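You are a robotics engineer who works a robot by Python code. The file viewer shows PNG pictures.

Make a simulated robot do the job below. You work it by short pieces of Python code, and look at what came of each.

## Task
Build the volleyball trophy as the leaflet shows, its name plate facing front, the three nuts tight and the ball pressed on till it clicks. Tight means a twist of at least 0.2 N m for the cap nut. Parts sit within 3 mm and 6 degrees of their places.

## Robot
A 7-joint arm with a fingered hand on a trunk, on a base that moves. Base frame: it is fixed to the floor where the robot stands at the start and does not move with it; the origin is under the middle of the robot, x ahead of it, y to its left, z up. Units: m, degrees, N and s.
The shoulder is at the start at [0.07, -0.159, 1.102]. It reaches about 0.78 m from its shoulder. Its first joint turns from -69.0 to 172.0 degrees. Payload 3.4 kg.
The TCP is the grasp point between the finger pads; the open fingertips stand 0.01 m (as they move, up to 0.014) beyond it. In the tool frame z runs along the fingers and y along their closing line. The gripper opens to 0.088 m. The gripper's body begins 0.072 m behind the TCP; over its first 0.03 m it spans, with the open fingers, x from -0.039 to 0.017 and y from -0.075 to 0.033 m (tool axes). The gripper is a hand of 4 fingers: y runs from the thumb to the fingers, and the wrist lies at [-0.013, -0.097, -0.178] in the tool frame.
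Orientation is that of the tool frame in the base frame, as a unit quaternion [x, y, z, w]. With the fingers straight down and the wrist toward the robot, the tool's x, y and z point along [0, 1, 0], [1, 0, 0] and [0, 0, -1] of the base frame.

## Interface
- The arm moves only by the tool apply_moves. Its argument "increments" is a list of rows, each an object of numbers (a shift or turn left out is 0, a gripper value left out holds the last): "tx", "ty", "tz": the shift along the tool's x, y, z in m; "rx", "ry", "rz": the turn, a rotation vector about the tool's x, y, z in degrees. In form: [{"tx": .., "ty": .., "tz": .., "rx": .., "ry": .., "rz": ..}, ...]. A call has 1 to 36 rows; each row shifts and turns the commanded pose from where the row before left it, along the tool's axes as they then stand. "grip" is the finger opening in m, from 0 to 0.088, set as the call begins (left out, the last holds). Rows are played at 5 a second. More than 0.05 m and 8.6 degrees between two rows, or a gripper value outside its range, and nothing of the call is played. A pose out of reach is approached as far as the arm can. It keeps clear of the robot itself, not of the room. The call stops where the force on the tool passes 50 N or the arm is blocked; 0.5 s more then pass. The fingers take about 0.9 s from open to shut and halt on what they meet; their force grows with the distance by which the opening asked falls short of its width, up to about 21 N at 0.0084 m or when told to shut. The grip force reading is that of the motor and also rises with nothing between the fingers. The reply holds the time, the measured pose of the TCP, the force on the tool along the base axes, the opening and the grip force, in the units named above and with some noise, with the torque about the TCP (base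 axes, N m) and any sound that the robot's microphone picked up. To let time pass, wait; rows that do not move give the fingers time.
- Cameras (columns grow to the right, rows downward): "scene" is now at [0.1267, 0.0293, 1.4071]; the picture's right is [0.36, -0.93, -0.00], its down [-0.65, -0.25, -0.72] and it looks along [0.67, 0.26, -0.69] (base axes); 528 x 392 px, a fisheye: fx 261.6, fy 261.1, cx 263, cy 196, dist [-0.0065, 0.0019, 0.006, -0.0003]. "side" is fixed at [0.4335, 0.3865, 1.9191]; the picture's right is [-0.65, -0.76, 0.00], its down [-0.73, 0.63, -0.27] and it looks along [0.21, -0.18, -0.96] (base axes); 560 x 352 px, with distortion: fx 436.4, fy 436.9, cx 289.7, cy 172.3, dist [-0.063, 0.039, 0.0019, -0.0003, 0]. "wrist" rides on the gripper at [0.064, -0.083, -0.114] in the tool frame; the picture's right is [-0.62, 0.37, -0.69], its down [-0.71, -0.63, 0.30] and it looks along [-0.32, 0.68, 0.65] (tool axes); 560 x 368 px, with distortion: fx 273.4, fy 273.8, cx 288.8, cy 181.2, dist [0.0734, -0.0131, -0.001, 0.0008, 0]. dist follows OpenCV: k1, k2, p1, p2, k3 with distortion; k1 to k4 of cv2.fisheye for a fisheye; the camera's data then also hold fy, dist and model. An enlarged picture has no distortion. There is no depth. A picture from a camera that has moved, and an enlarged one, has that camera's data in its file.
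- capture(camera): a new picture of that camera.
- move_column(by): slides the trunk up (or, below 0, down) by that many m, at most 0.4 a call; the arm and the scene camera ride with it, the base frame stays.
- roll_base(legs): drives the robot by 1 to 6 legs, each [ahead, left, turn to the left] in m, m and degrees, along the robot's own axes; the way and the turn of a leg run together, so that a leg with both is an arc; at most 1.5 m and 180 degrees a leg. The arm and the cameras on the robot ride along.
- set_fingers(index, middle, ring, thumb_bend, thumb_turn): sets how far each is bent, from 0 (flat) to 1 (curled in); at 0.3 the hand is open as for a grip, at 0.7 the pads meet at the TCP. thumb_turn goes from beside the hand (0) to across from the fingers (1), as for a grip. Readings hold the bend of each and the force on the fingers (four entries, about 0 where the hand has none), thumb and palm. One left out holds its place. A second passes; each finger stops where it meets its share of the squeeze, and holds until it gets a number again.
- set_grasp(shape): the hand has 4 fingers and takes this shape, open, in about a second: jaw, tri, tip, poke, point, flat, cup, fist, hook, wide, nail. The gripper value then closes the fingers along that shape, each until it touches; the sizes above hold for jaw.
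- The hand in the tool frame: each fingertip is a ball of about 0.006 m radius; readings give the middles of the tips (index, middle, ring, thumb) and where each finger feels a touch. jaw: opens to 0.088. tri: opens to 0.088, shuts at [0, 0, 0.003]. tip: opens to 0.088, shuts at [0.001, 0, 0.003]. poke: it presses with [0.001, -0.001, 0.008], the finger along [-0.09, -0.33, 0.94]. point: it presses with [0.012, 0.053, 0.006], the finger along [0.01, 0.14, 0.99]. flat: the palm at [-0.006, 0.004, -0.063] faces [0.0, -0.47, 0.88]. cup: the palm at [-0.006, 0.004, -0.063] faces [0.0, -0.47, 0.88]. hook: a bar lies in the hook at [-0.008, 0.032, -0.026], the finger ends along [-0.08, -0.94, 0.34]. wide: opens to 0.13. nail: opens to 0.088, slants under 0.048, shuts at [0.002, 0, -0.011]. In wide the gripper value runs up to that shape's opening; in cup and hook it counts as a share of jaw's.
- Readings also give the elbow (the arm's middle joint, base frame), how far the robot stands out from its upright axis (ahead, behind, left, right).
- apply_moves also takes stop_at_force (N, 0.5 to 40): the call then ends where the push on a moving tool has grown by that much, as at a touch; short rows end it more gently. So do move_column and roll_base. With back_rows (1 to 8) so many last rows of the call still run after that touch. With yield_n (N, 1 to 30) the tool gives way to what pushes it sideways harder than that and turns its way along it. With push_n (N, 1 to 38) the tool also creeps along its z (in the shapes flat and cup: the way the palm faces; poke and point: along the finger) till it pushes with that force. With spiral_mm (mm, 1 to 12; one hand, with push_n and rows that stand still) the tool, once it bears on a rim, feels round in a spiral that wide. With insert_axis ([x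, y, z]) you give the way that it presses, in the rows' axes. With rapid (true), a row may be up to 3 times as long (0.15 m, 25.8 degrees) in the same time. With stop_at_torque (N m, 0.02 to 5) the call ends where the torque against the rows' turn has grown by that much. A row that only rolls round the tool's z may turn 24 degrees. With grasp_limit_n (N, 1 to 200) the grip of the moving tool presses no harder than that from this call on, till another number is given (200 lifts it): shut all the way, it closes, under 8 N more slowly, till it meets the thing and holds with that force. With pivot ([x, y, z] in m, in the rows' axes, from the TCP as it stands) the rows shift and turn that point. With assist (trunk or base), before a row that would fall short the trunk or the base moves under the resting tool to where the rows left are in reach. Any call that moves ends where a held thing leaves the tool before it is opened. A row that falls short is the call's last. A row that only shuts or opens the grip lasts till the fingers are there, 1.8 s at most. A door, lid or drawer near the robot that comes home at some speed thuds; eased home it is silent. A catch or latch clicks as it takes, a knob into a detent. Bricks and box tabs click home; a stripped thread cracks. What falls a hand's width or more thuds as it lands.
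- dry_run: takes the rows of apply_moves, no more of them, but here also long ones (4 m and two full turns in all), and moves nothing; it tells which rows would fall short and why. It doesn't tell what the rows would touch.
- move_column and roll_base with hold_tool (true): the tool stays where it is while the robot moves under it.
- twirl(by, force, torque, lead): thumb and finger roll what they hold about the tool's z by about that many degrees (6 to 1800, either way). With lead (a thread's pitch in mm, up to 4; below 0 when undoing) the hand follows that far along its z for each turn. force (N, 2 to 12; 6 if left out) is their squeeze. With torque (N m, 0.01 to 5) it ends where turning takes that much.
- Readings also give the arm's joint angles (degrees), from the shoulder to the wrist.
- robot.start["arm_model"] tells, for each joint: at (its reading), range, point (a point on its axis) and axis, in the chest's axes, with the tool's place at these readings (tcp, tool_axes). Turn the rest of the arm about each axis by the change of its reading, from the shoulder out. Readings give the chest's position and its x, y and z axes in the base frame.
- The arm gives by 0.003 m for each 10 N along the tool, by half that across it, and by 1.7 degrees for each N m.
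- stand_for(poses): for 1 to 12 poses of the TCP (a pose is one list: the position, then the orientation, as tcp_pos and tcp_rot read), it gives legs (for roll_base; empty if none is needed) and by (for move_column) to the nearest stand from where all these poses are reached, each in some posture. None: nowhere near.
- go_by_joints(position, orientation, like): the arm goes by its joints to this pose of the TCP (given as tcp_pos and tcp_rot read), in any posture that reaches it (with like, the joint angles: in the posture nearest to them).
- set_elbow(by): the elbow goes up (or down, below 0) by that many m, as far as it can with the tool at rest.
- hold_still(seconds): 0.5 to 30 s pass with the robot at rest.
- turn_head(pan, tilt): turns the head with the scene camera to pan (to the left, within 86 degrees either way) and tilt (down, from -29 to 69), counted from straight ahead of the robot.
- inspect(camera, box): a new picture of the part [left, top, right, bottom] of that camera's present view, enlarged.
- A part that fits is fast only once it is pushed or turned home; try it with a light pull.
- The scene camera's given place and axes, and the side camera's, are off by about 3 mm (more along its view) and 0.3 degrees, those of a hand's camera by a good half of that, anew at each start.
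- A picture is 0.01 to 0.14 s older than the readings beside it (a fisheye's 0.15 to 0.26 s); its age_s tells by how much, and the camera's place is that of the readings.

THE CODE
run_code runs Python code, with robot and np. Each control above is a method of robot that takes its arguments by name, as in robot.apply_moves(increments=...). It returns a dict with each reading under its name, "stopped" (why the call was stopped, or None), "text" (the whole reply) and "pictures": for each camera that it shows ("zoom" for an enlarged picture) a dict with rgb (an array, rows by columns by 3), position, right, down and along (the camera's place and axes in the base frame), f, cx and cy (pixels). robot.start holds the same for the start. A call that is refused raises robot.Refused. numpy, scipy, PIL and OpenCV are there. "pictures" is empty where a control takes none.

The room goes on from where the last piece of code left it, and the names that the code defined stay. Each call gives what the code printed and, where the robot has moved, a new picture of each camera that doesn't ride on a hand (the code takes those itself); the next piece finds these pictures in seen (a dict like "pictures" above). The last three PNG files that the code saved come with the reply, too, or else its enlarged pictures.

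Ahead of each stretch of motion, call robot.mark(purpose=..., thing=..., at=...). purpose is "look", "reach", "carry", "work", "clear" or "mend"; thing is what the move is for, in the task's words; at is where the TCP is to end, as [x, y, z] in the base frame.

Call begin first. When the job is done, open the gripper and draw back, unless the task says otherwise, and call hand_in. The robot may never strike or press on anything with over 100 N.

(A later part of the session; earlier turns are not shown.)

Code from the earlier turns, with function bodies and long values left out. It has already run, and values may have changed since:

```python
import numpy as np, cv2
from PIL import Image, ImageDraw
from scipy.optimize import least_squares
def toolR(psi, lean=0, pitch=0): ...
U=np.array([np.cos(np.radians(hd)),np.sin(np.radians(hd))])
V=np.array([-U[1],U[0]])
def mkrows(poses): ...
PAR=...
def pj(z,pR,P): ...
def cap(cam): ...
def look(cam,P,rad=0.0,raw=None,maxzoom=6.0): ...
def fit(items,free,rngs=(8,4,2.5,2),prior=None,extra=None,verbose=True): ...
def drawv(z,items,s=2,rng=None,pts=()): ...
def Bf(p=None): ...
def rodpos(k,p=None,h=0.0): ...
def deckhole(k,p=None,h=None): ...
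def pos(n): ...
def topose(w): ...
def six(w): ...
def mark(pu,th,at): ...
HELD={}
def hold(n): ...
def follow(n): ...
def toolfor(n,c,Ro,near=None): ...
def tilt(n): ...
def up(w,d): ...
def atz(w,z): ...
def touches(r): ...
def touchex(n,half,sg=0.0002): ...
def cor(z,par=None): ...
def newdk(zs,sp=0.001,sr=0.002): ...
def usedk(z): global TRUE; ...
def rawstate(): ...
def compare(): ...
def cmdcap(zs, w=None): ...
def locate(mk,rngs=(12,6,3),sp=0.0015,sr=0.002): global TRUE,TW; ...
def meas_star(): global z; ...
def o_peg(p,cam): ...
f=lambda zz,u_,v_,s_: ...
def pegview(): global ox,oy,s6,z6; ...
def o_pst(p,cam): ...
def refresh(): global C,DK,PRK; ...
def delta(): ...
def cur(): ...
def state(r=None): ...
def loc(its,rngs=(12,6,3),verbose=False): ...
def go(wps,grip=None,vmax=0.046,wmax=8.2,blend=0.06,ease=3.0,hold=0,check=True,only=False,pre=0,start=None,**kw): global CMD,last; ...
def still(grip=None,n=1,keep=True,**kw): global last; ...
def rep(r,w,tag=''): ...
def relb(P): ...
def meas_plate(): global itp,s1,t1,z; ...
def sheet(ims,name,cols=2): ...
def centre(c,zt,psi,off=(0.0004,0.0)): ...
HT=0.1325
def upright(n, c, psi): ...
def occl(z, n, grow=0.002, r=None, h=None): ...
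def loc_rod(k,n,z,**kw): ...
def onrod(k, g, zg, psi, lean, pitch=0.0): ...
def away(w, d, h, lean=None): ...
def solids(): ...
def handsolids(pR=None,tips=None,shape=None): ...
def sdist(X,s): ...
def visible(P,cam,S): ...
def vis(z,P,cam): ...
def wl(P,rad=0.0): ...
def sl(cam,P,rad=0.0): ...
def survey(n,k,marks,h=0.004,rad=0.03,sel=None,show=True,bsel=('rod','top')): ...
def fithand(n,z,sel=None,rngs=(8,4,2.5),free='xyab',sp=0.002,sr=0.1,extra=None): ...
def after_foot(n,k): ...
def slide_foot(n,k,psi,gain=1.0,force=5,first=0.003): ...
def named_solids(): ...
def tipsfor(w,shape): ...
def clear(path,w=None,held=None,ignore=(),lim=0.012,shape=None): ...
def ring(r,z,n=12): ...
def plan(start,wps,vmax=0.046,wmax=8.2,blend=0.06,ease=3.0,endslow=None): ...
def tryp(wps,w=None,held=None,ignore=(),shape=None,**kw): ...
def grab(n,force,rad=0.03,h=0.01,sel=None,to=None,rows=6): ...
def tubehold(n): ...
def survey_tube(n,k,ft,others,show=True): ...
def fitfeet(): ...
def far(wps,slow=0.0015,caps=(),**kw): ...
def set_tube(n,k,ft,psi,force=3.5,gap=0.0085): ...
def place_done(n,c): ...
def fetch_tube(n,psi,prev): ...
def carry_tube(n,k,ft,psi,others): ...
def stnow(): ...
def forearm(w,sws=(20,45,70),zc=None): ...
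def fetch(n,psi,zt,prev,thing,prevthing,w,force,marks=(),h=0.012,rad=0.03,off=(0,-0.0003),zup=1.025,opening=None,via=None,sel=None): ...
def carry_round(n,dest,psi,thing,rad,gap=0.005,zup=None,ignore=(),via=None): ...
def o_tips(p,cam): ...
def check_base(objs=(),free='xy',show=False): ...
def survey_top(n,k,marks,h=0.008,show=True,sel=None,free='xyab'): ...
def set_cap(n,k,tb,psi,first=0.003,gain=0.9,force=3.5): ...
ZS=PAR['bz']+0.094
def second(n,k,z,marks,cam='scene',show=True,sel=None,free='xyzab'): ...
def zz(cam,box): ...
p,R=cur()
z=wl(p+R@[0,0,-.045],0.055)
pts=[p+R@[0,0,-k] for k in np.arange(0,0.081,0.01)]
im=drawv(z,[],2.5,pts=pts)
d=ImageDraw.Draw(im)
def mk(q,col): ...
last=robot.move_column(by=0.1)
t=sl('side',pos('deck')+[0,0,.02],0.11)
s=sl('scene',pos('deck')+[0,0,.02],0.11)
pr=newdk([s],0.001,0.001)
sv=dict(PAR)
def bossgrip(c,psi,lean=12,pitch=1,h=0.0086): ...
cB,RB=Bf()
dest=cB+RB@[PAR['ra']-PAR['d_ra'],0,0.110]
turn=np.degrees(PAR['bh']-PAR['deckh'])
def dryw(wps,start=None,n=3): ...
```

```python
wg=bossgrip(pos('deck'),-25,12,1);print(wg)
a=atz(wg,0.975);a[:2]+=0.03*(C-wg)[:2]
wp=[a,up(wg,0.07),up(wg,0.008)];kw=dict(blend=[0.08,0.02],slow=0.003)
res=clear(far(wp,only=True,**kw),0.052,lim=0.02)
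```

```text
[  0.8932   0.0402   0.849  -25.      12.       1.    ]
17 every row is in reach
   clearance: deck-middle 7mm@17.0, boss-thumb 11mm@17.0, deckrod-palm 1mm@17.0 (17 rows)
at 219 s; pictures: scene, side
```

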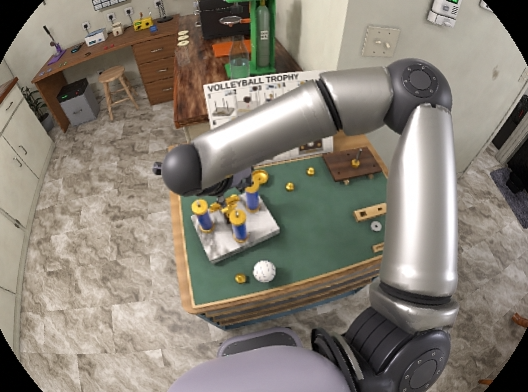

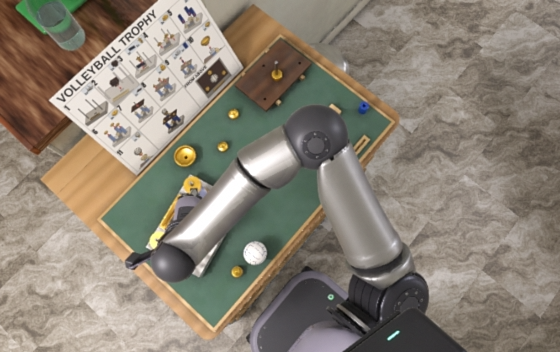

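```python
wp=[a,up(wg,0.07),up(wg,0.011)]
mark('reach','deck',wg)
far(wp,grip=0.048,hold=1,**kw)
z=wl(pos('deck')+[0,0,.02],0.10);z2=wl(pos('deck')+[0,0,.045],0.04)
loc([(z,'deck',None),(z2,'deck',None)],verbose=True)
print(np.round((state()-wg)*[1e3,1e3,1e3,1,1,1],2),last['fingertips'])
sheet([drawv(z,[(z,'deck',None)],1.4),drawv(z2,[(z2,'deck',None)],1.4)],'a.png')
```

```text
18 rows t=223.5 cmd [0.8927 0.0396 0.8609] [-25.  12.   1.] F [0.6, 0.3, -0.7] T [0.03, 0.04, -0.01] w 0.0469 gf 0.1 q [90, 56, 47, 53, 109, 20, -145] []
wrist/deck:130,0.23 wrist/deck:66,0.25
e86_0=0.0003(0.03) e86_1=0.0023(0.03) e86_2=0.0005(0.07) e86_3=-0.0003(0.53) e86_4=0.0010(0.48) e86_5=-0.0007(0.44)
   true-cmd mm [0.31 2.31 0.5 ] deg [-0.02  0.06 -0.04]
[-0.22  1.73 12.39 -0.05 -0.04  0.04] [[0.008, 0.0286, 0.0035], [-0.0067, 0.0304, 0.0032], [-0.0217, -0.0055, -0.0465], [0.0002, -0.0304, 0.0018]]
at 224 s; pictures: scene, side, a.png
```

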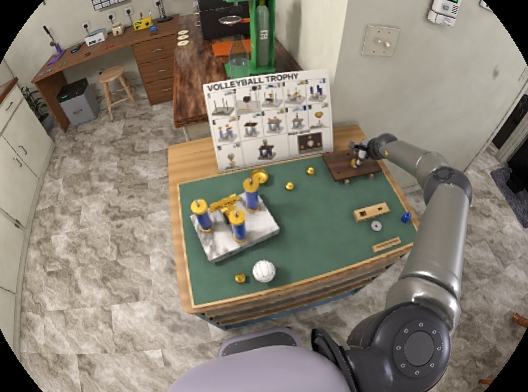

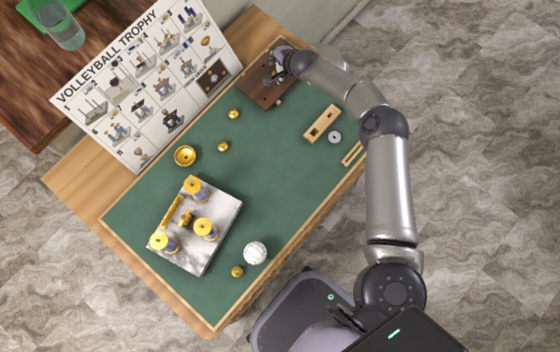

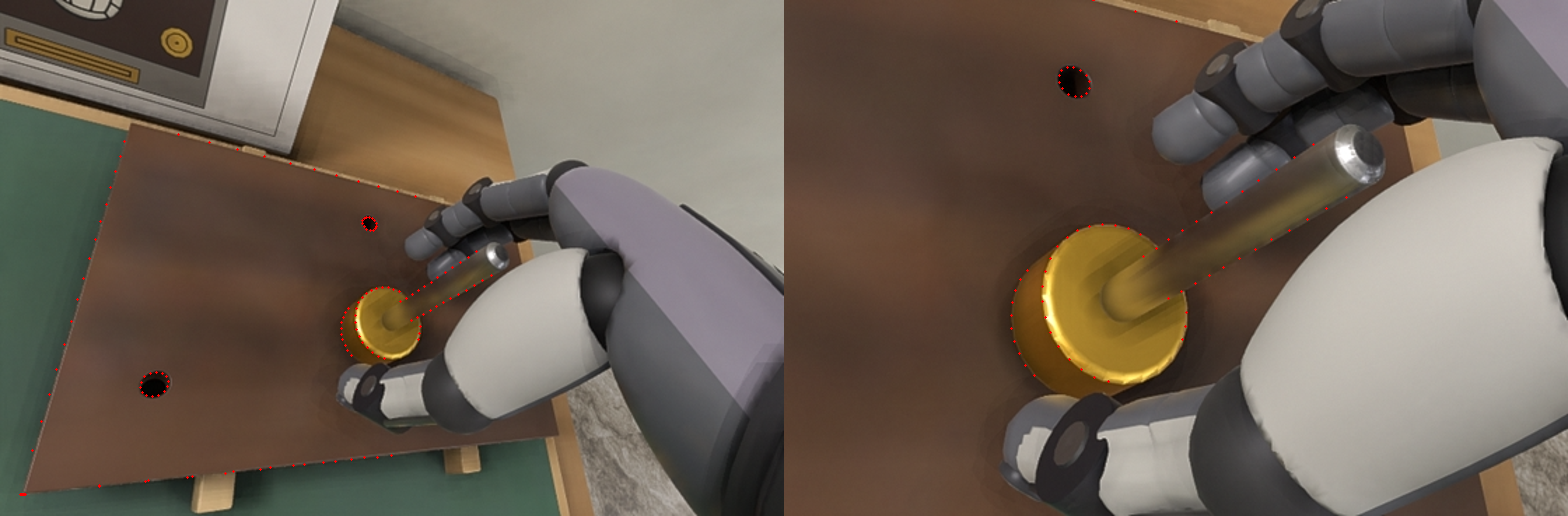

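```python
zd0,zd1=z,z2
SIDE0=check_base(['capL','capM','capR'],free='xyz')
for n,k in (('capL','L'),('capM','R'),('capR','B')): print(n,relb(pos(n)-rodpos(k)))
ims=[]
for k in 'LRB':
    for cam in ('side','scene'):
        v=look(cam,rodpos(k,h=.11),0.01);q=SIDE0[0 if cam=='side' else 1];v['dk']=q['dk'];v['piv']=q['piv'];v['hand']=False
        n={'L':'capL','R':'capM','B':'capR'}[k]
        im=drawv(v,[(v,n,None)],3,pts=[rodpos(k,h=HT),rodpos(k,h=.110)]);u=pj(v,cor(v),rodpos(k,h=.11)[None])[0]*3
        ims.append(im.crop((int(u[0]-250),int(u[1]-250),int(u[0]+250),int(u[1]+250))))
sheet(ims[0::2]+ims[1::2],'a.png',3)
s=sl('scene',np.r_[1.03*U+0.17*V,.95],0.2);Image.fromarray(s['rgb']).resize((1400,1400),Image.BICUBIC).save('b.png')
```

```text
side/scene shift mm [ 0.12  0.11 -0.13  0.47  0.22  0.01]
   capL [-0.24 -0.14  1.5 ] [0. 0.]
   capM [-0.82  0.49  1.4 ] [0. 0.]
   capR [0.03 1.47 0.92] [0. 0.]
capL [-0.32  0.07 95.5 ]
capM [-0.45  0.94 95.4 ]
capR [ 0.15 -0.2  94.92]
at 224 s; pictures: a.png, b.png
```

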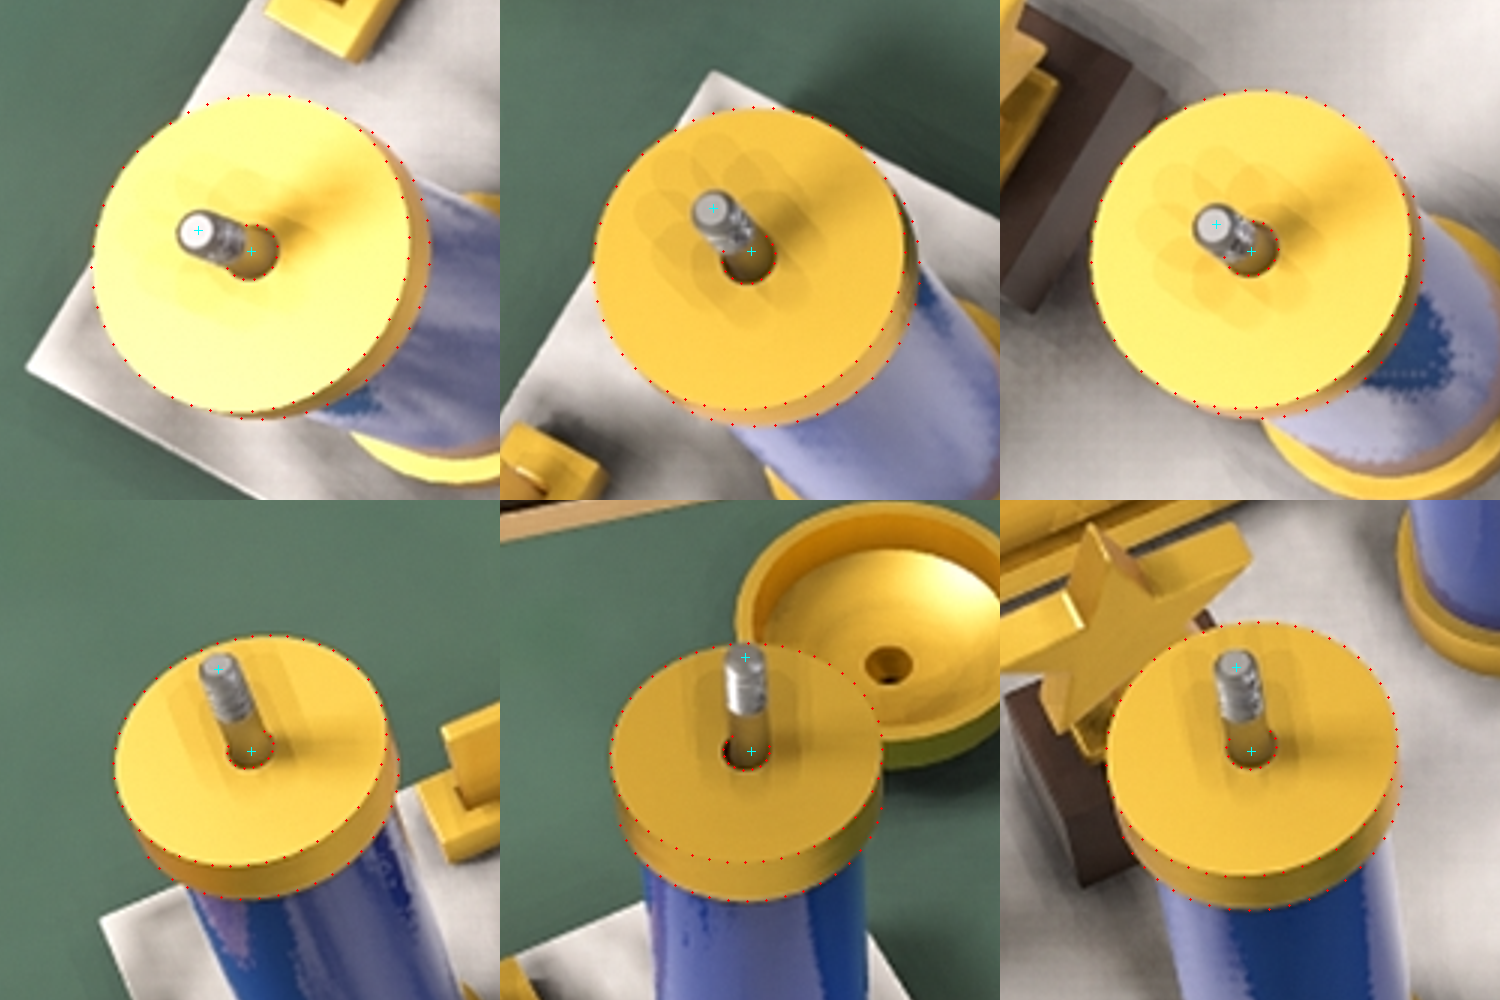

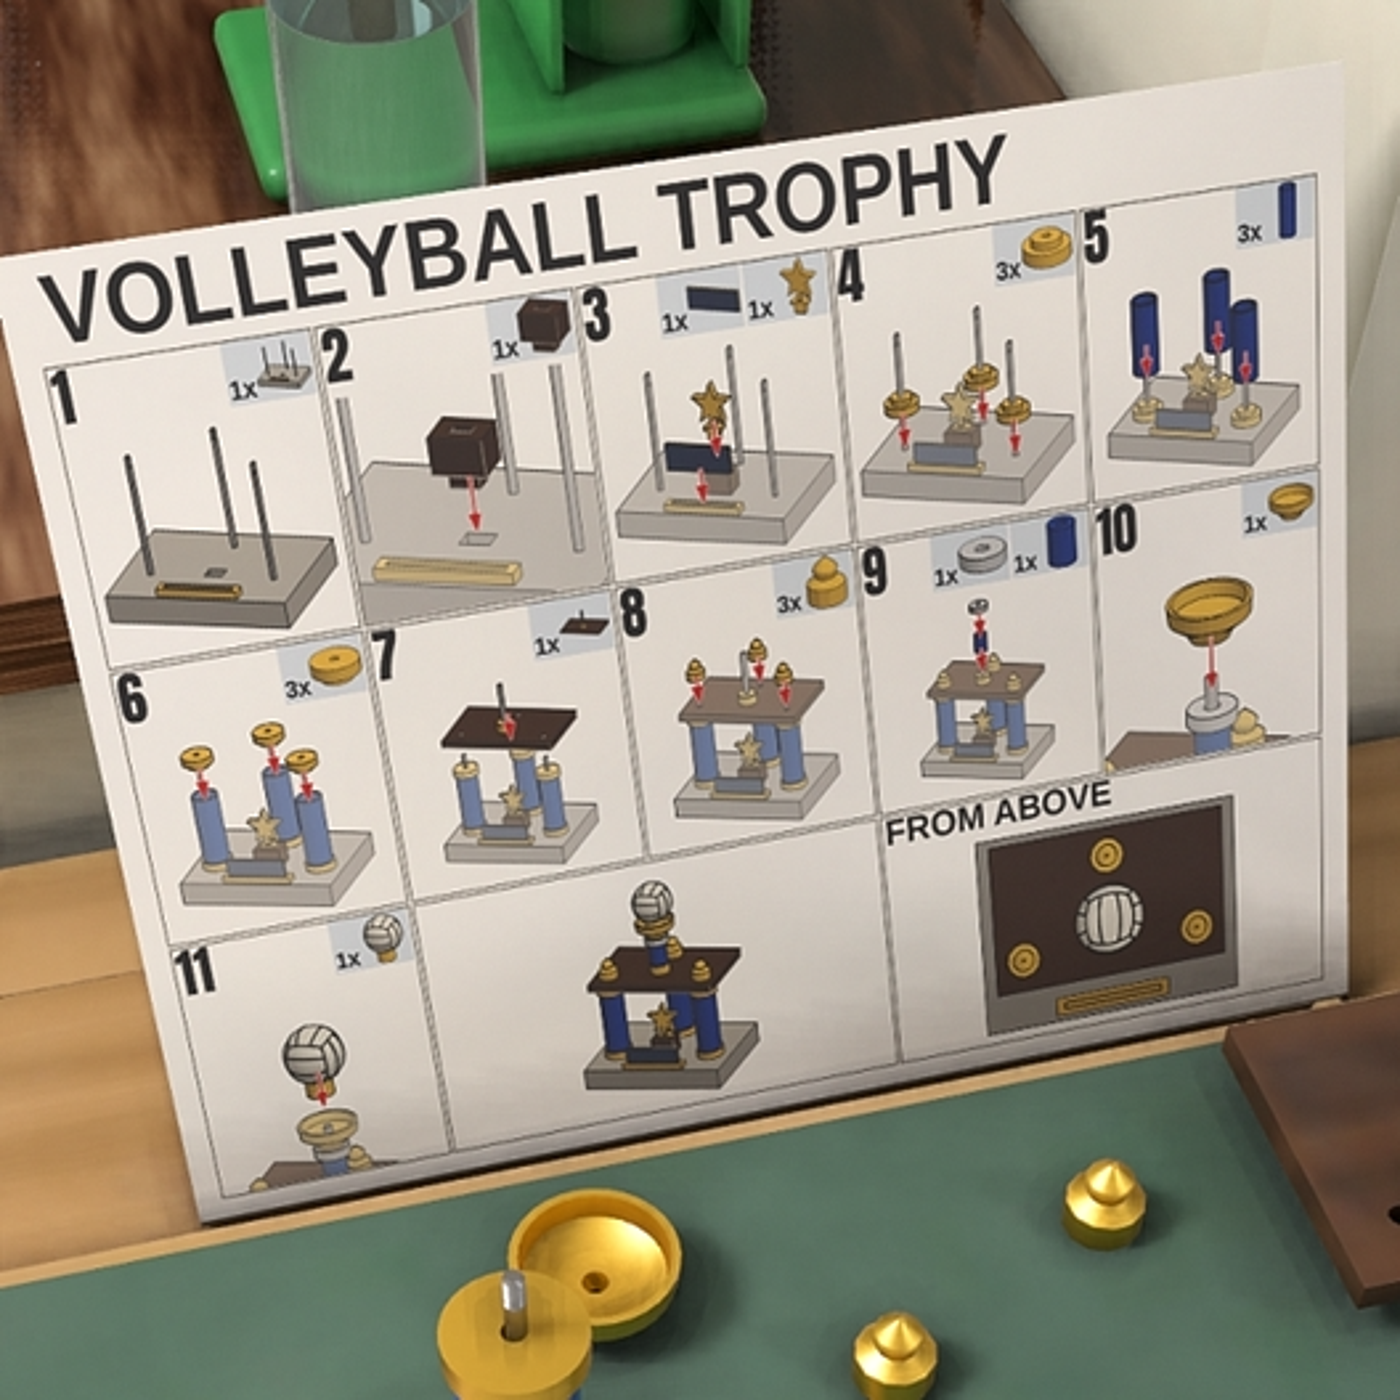

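```python
for n in ['nut1','nut2','nut3','cup','ball','spacer','washer']:
    a=look('side',pos(n)+[0,0,.015],0.03);b=look('scene',pos(n)+[0,0,.015],0.03)
    for v,q in zip((a,b),SIDE0): v['dk']=q['dk'];v['piv']=q['piv'];v['hand']=False
    c0=pos(n).copy();fit([(a,n,None),(b,n,None)],[n+'x',n+'y'],rngs=(5,2.5),verbose=False);print(n,pos(n),np.round((pos(n)-c0)*1e3,2))
    globals()['V_'+n]=(a,b)
ims=[]
for n in ['nut1','nut2','nut3','cup','ball','spacer','washer']:
    v=globals()['V_'+n][1];im=drawv(v,[(v,n,None)],2.5);u=pj(v,cor(v),(pos(n)+[0,0,.018])[None])[0]*2.5
    ims.append(im.crop((int(u[0]-200),int(u[1]-200),int(u[0]+200),int(u[1]+200))))
sheet(ims,'a.png',4)
# deck geometry
sv=dict(PAR)
zs=[wl(deckhole(k),0.012) for k in 'LRB']
for q in zs: print(pj(q,cor(q),np.array([deckhole(k) for k in 'LRB'])))
its=[(t,'deck',None),(zd0,'deck',None),(zd1,'deck',None)]+[(q,'deck',None) for q in zs]
```

```text
nut1 [0.5579 0.452  0.8122] [0.22 0.24 0.  ]
nut2 [0.8358 0.2779 0.8122] [-0.26  0.25  0.  ]
nut3 [0.8906 0.1981 0.8122] [-0.51  0.21  0.  ]
cup [0.8752 0.3707 0.8122] [0.15 0.24 0.  ]
ball [0.5593 0.3889 0.8122] [-0.19  0.38  0.  ]
spacer [ 0.6727 -0.0792  0.8122] [0.33 0.18 0.  ]
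washer [0.6628 0.0345 0.8122] [0.13 0.16 0.  ]
[[  286.0975   193.4384]
 [-1112.1231   200.2078]
 [ -274.8419  -424.4067]]
[[1678.2562  186.5427]
 [ 279.7814  193.3133]
 [1117.2149 -431.4148]]
[[ 829.0341  792.7006]
 [-530.8059  799.2841]
 [ 283.4923  191.815 ]]
at 224 s; pictures: a.png
```

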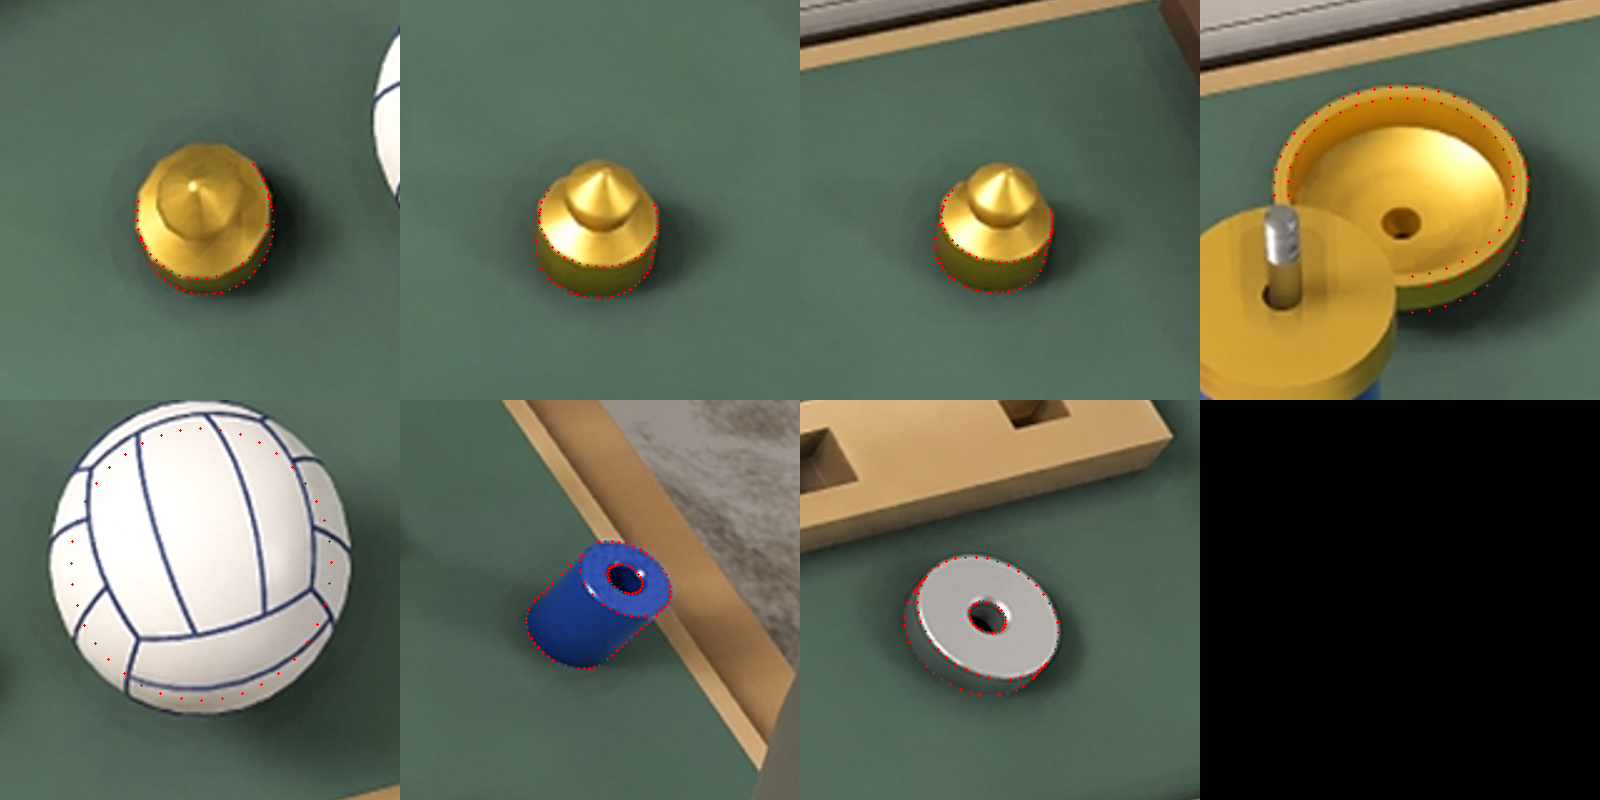

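```python
a,b=[look(c,pos('ball')+[0,0,.04],0.04) for c in ('side','scene')]
for v,q in zip((a,b),SIDE0): v['dk']=q['dk'];v['piv']=q['piv'];v['hand']=False
PAR['v_r']=0.028;PAR['v_h']=0.043
for v in (a,b):
    # sphere outline from the white blob
    im=cv2.GaussianBlur(v['rgb'],(0,0),1.0).astype(int);m=((im[...,0]>150)|((im[...,2]-im[...,1])>8)).astype(np.uint8)
    nn,lab=cv2.connectedComponents(m);u=pj(v,cor(v),(pos('ball')+[0,0,.042])[None])[0];m=(lab==lab[int(u[1]),int(u[0])]).astype(np.uint8)
    v['hull']=cv2.convexHull(max(cv2.findContours(m,cv2.RETR_EXTERNAL,cv2.CHAIN_APPROX_NONE)[0],key=len))[:,0].astype(float)
def res(x):
    out=[]
    for v in (a,b):
        p,R=cor(v);d=np.c_[(v['hull'][:,0]-v['cx'])/v['f'],(v['hull'][:,1]-v['cy'])/v['f'],np.ones(len(v['hull']))]@R.T;d/=np.linalg.norm(d,axis=1)[:,None]
        out.append(np.linalg.norm(np.cross(x[:3]-p,d),axis=1)-x[3])
    return np.concatenate(out)*1e3
so=least_squares(res,[.559,.389,.855,.028],loss='soft_l1',f_scale=.3);print(so.x,so.x[2]-PAR['mz'],np.std(so.fun))
PAR['ballx'],PAR['bally'],PAR['v_h'],PAR['v_r']=so.x[0],so.x[1],so.x[2]-PAR['mz'],so.x[3]
fit([(a,'ball',['sph']),(b,'ball',['sph'])],['ballx','bally','v_h','v_r'],rngs=(2,))
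ims=[drawv(a,[(a,'ball',None)],1.4),drawv(b,[(b,'ball',None)],1.0)]
ims+=[drawv(q,[(q,'deck',None)],.95) for q in zs]
sheet(ims[:2],'a.png');sheet(ims[2:],'b.png',3)
```

```text
[0.5602 0.3891 0.8559 0.0276] 0.04364454818254715 0.20365751977248467
side/ball:40,0.36 scene/ball:40,0.13
ballx=0.5598(0.11) bally=0.3889(0.04) v_h=0.0439(0.44) v_r=0.0277(0.04)
at 224 s; pictures: a.png, b.png
```

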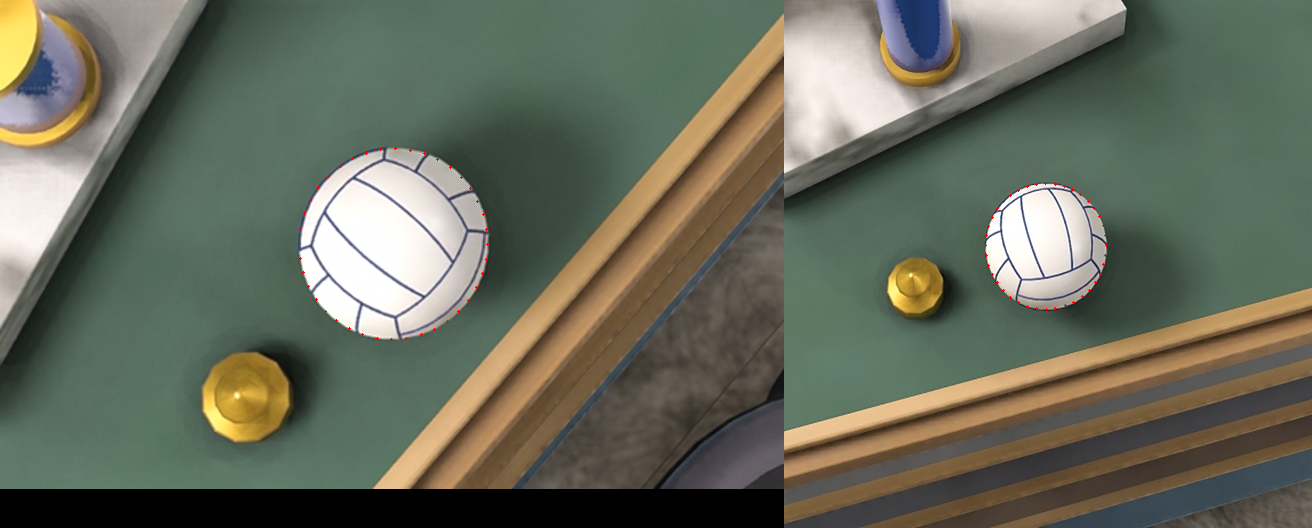

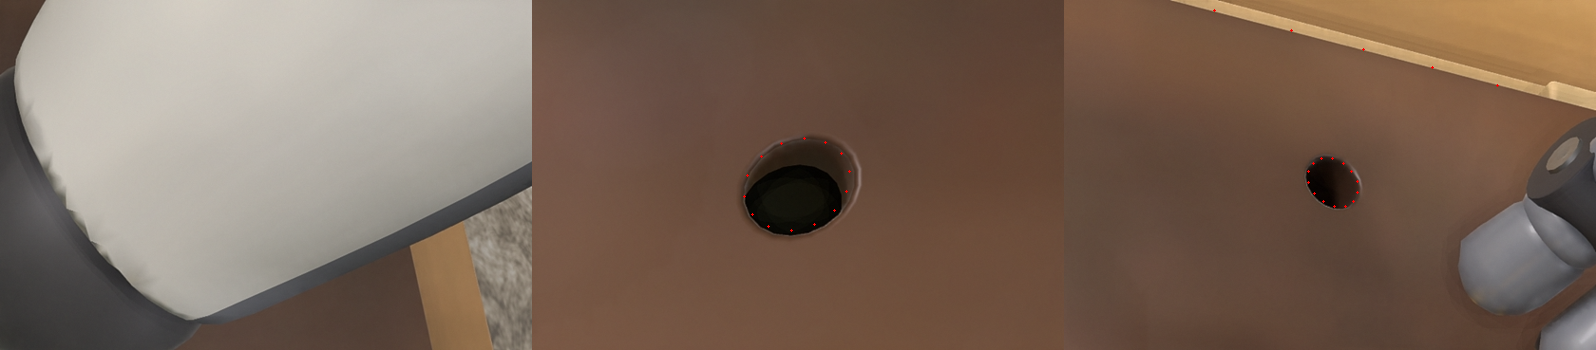

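```python
tdk=t;PAR['d_o']=0.004
its=[(tdk,'deck',None),(zd0,'deck',['top','boss','rod']),(zd1,'deck',['top','boss','rod']),(zs[1],'deck',['holeR']),(zs[2],'deck',['holeB','top'])]
fr=['deckx','decky','deckh','d_c','d_a','d_b','d_o','d_ra','d_bh','d_br','d_rr']
fit(its,fr+list(PRK),rngs=(4,3,2),prior=PRK)
sheet([drawv(zs[1],its,1.4),drawv(zs[2],its,1.4),drawv(zd0,its,1.4),drawv(tdk,its,1.4)],'a.png')
```

```text
side/deck:213,0.22 wrist/deck:89,0.14 wrist/deck:52,0.21 wrist/deck:14,0.78 wrist/deck:19,0.17
deckx=0.8930(0.05) decky=0.0409(0.04) deckh=3.2930(0.52) d_c=-0.0134(0.05) d_a=0.0583(0.04) d_b=0.0949(0.04) d_o=0.0037(0.01) d_ra=0.0201(0.04) d_bh=0.0130(0.08) d_br=0.0139(0.02) d_rr=0.0040(0.03) e86_0=0.0003(0.05) e86_1=0.0023(0.04) e86_2=0.0005(0.06) e86_3=-0.0004(0.53) e86_4=0.0007(0.52) e86_5=-0.0005(0.49)
at 224 s; pictures: a.png
```

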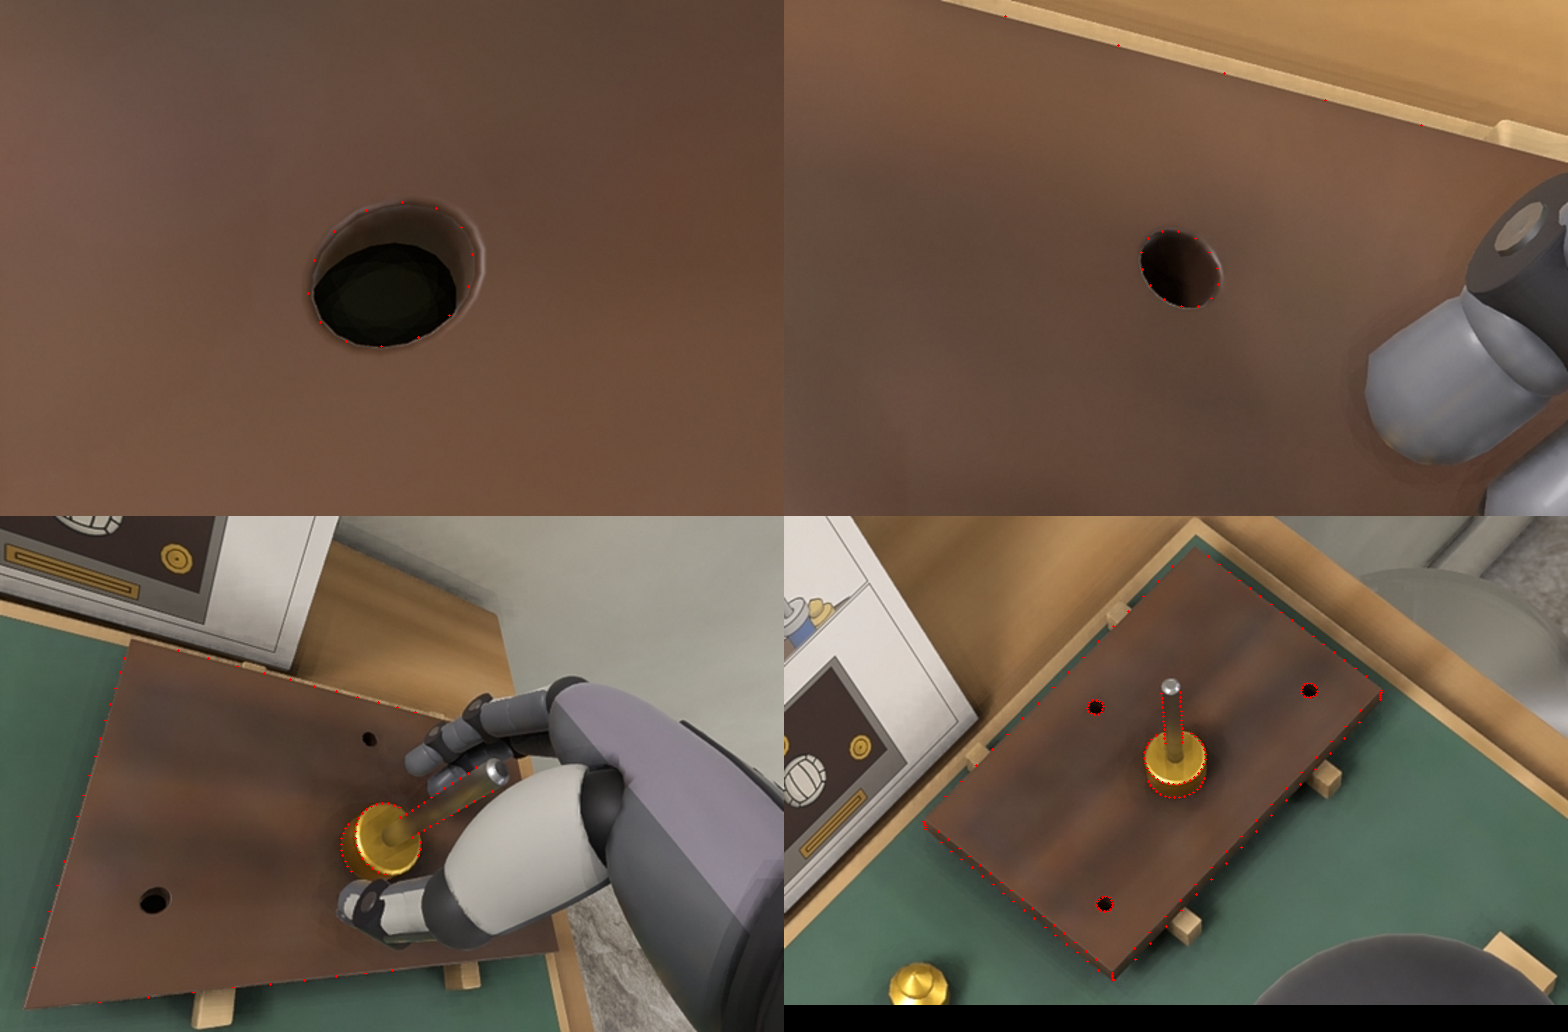

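```python
wg=bossgrip(pos('deck'),-25,12,1)
r=go([atz(wg,wg[2]+0.008),wg],vmax=0.003,ease=0,blend=0.002,stop_at_force=2.5,hold=1)
z=wl(pos('deck')+[0,0,.02],0.10);z2=wl(pos('deck')+[0,0,.045],0.04)
loc([(z,'deck',None),(z2,'deck',None)],rngs=(6,3))
p,R=cur();print(np.round((state()-wg)*[1e3,1e3,1e3,1,1,1],2),last['finger forces'],touches(last))
print('tips over deck',np.round((p+np.array(last['fingertips'])@R.T-pos('deck')-[0,0,PAR['d_h']])*1e3,1))
drawv(z2,[(z2,'deck',None)],2).save('a.png')
```

```text
6 rows t=225.0 cmd [0.8927 0.038  0.8486] [-25.  12.   1.] F [-0.1, -0.2, -1.0] T [-0.01, 0.0, 0.0] w 0.0469 gf 0.0 q [86, 55, 50, 50, 112, 19, -149] []
   true-cmd mm [ 0.67  1.85 -0.44] deg [-0.06  0.07 -0.02]
[ 0.15 -0.23 -0.9   0.01 -0.05  0.01] [0.0, 0.0, 0.1, 0.0, 0.1, 0.0] None
tips over deck [[ 29.9  -5.3   8.4]
 [ 25.4 -19.2   5.6]
 [-17.  -27.   51.7]
 [-27.   12.3   9.4]]
at 225 s; pictures: scene, side, a.png
```

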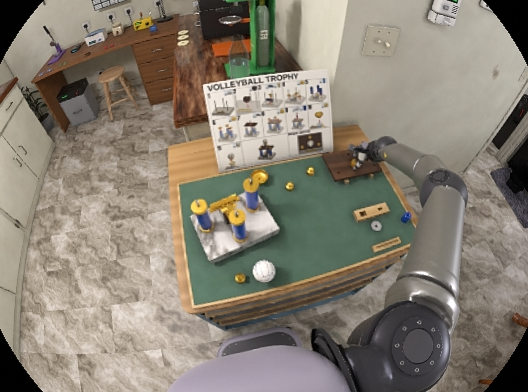

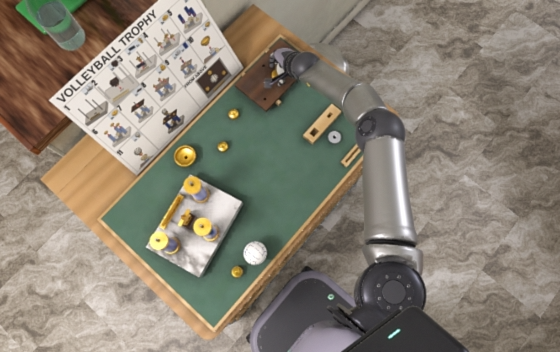

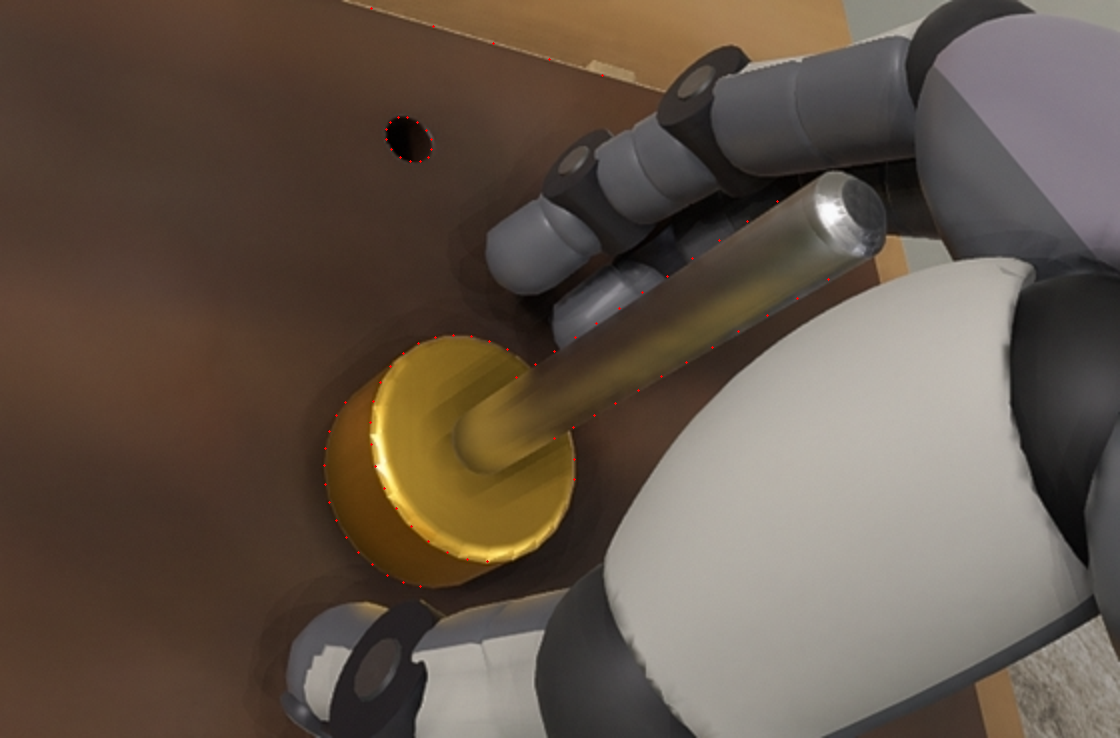

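```python
r=still(grip=0,grasp_limit_n=20)
print(last['fingertips'],touches(last),last['finger forces'])
def deckviews():
    p,R=cur();return [wl(pos('deck')+[0,0,.02],0.10),wl(pos('deck')+[0,0,.045],0.04)]
zs=deckviews()
fithand('deck',zs,None,rngs=(10,5,2.5),free='xyzabh');hold('deck')
sheet([drawv(q,[(q,'deck',None)],1.4) for q in zs],'a.png')
```

```text
still t=226.6 cmd [0.8927 0.038  0.8487] [-25.  12.   1.] F [-0.9, 0.6, -0.1] T [-0.06, -0.02, 0.02] w 0.0205 gf 20.2 q [86, 55, 50, 50, 112, 19, -149] ['mean force: [0.02, -0.04, -0.1]']
[[0.0081, 0.015, 0.003], [-0.008, 0.0156, 0.0033], [-0.021, -0.0063, -0.0493], [0.0007, -0.0184, 0.0023]] [[0.0065, 0.0118, 0.0034], [-0.0062, 0.0121, 0.0055], None, [-0.0003, -0.0142, 0.0025]] [8.0, 8.1, 0.0, 0.0, 17.7, 0.1]
   deck moved mm [ 0.36 -0.46  0.12] tilt [  0.2   -0.07 188.77] in tool mm [-4.04  0.07 21.72] pts 122 res 0.20
at 227 s; pictures: scene, side, a.png
```

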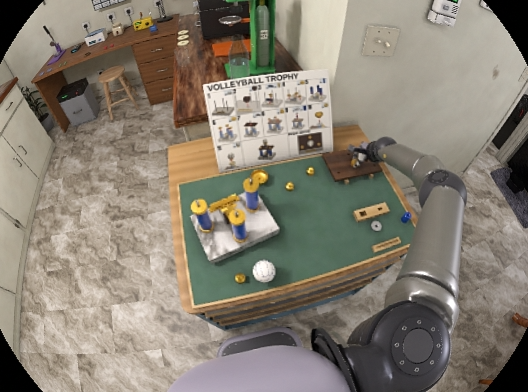

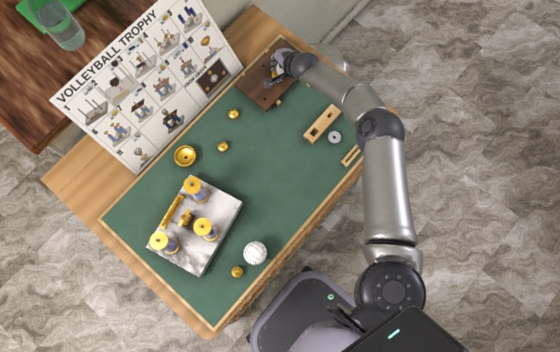

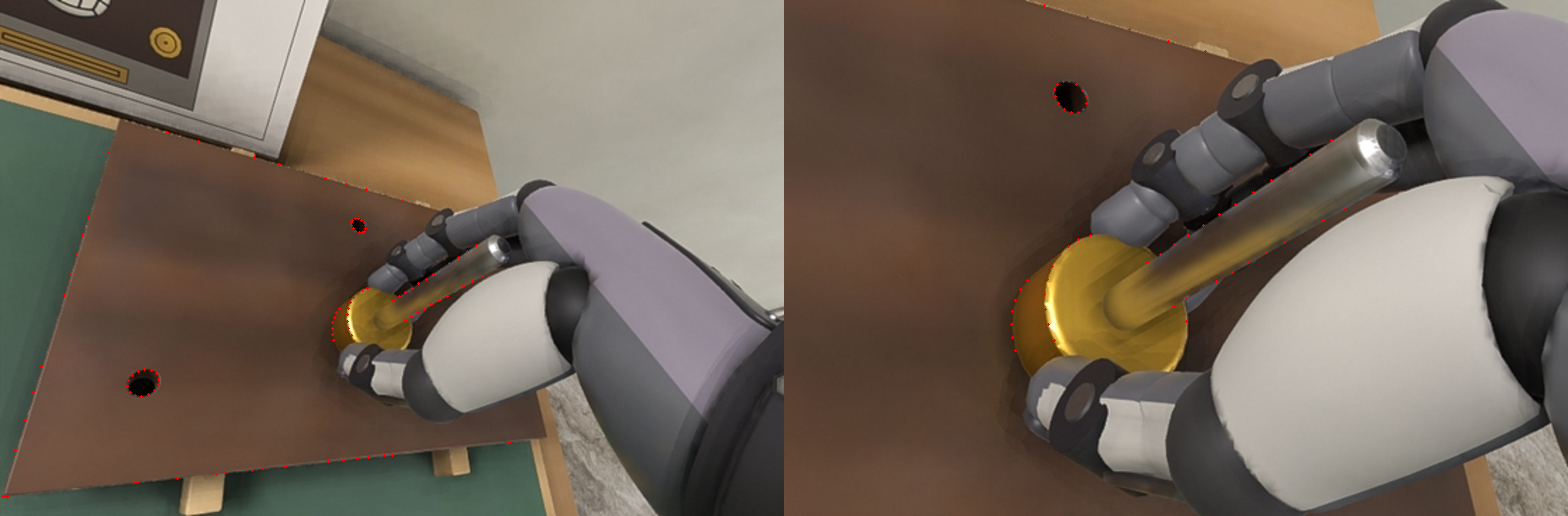

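```python
w0=state();mark('carry','deck',bossgrip(dest,-192))
H0=HELD['deck']
r=go([up(w0,0.025)],vmax=0.008,ease=2,hold=2)
follow('deck');zs=deckviews()
fithand('deck',zs,None,rngs=(20,10,5,2.5),free='xyzabh');hold('deck')
print(last['fingertips'],touches(last),last['finger forces'])
sheet([drawv(q,[(q,'deck',None)],1.4) for q in zs],'a.png')
```

```text
8 rows t=228.4 cmd [0.8927 0.0379 0.8736] [-25.  12.   1.] F [-0.3, 0.3, -1.6] T [-0.02, 0.02, 0.04] w 0.0195 gf 19.9 q [92, 57, 47, 54, 108, 22, -145] ['mean force: [-0.15, 0.7, -2.47]']
   deck moved mm [-0.11  0.37 -0.15] tilt [   0.81    0.76 -171.04] in tool mm [-3.8  -0.18 21.94] pts 121 res 0.24
[[0.0081, 0.015, 0.003], [-0.008, 0.0156, 0.0033], [-0.0207, -0.0041, -0.0558], [-0.0002, -0.0172, 0.0024]] [[0.0062, 0.0119, 0.0025], [-0.0056, 0.0123, 0.0047], None, [-0.0001, -0.0139, 0.0024]] [10.1, 8.9, 0.1, 0.0, 18.5, 0.0]
at 228 s; pictures: scene, side, a.png
```

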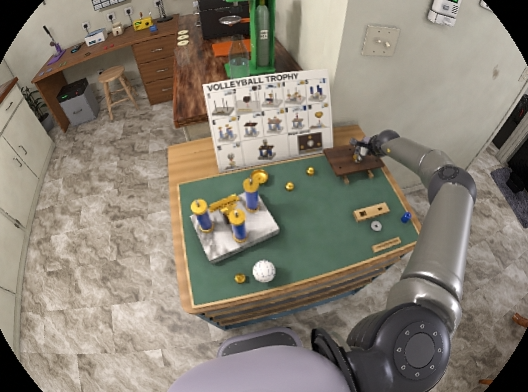

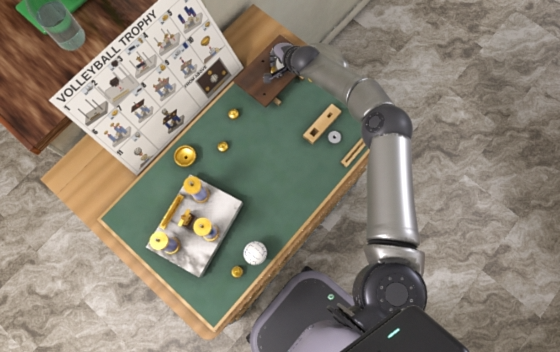

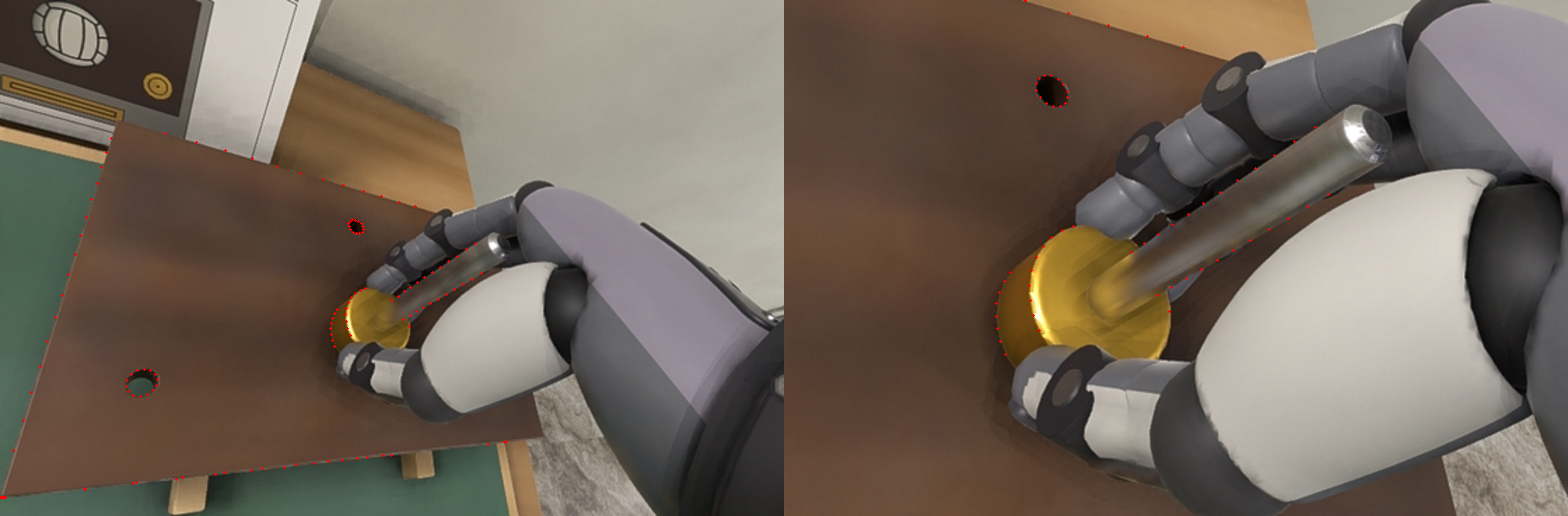

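```python
cB,RB=Bf();dest=cB+RB@[PAR['ra']-PAR['d_ra'],0,0.1107]
wt=toolfor('deck',dest,RB,near=-192);w0=state();print(wt,w0)
outline=[np.array([PAR['d_c']+a*PAR['d_a'],b*PAR['d_b'],0]) for a in np.linspace(-1,1,7) for b in np.linspace(-1,1,11)]
def mixw(f,xyz): w=w0+(wt-w0)*f;w[:3]=xyz;return w
zt=wt[2]+(HT-0.1107)
wp=[mixw(0.12,[.845,.075,.96]),mixw(.55,[.765,.25,zt+.035]),mixw(.97,[wt[0]+.002,wt[1]-.01,zt+.033]),atz(wt,zt+0.007)]
kw=dict(blend=[.07,.08,.025],ease=4,vmax=0.04,slow=0.002)
path=far(wp,only=True,**kw);res=clear(path,held=('deck',outline),ignore=('boss','deckrod'),lim=0.05)
```

```text
[   0.7153    0.4605    0.977  -192.319    11.6212   -0.0691] [  0.8932   0.0383   0.873  -24.9748  12.0407   0.9605]
26 every row is in reach
   clearance: rodL-held 8mm@26.0, rodR-held 8mm@26.0, rodB-held 7mm@26.0, capL-held 28mm@26.0, capM-held 28mm@26.0, capR-held 29mm@26.0, tubeL-held 39mm@26.0, tube2-held 39mm@26.0, tube3-held 39mm@26.0, leaflet-held 46mm@0.0 (26 rows)
at 228 s; pictures: scene, side
```

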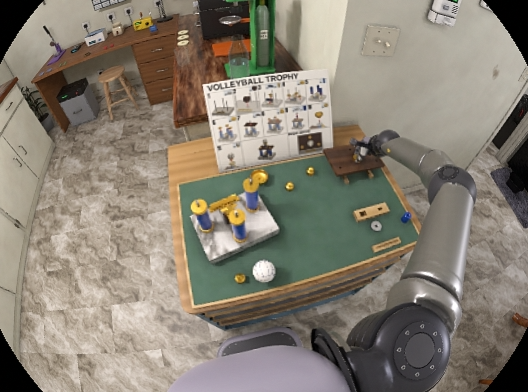

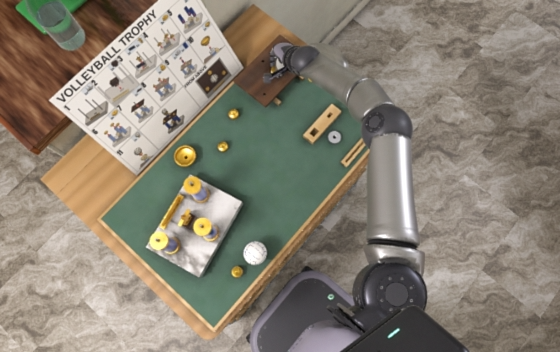

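```python
kw['wmax']=7.2
mark('carry','deck',wt)
r=far(wp,hold=2,**kw)
print(last['fingertips'],touches(last),last['finger forces'])
follow('deck');zs=deckviews()
fithand('deck',zs,None,rngs=(20,10,5,2.5),free='xyzabh');hold('deck')
for k in 'LRB': print(k,relb(deckhole(k,h=0)-rodpos(k,h=HT)))
t=sl('side',cB+[0,0,.1],0.13);s=sl('scene',cB+[0,0,.1],0.13)
sheet([drawv(zs[0],[(zs[0],'deck',None),(zs[0],'base',None)],1.4),drawv(t,[(t,'deck',None),(t,'base',None)],1.4),drawv(s,[(s,'deck',None),(s,'base',None)],1.4),Image.fromarray(cap('wrist')['rgb']).resize((784,515))],'a.png')
```

```text
31 rows t=235.6 cmd [0.7148 0.4599 1.0064] [-192.3   11.6   -0.1] F [-0.5, 0.1, -1.7] T [0.0, -0.02, -0.01] w 0.0185 gf 20.3 q [104, 6, 51, 54, 151, 100, 60] ['mean force: [-0.09, 0.0, -1.97]']
[[0.0057, 0.015, 0.0025], [-0.0063, 0.0149, 0.0034], [-0.0207, -0.0041, -0.0558], [-0.0007, -0.0188, 0.0029]] [[0.0054, 0.0123, 0.003], [-0.0051, 0.012, 0.0044], None, [-0.0004, -0.0146, 0.0023]] [10.4, 10.9, 0.0, 0.0, 17.9, 0.0]
   deck moved mm [ 0.51 -0.67 -0.5 ] tilt [-1.04  0.04 21.76] in tool mm [-3.36 -0.82 22.54] pts 120 res 0.35
L [-0.1  -0.97  5.19]
R [ 0.26 -0.95  7.56]
B [ 0.08 -1.12  6.89]
at 236 s; pictures: scene, side, a.png
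```

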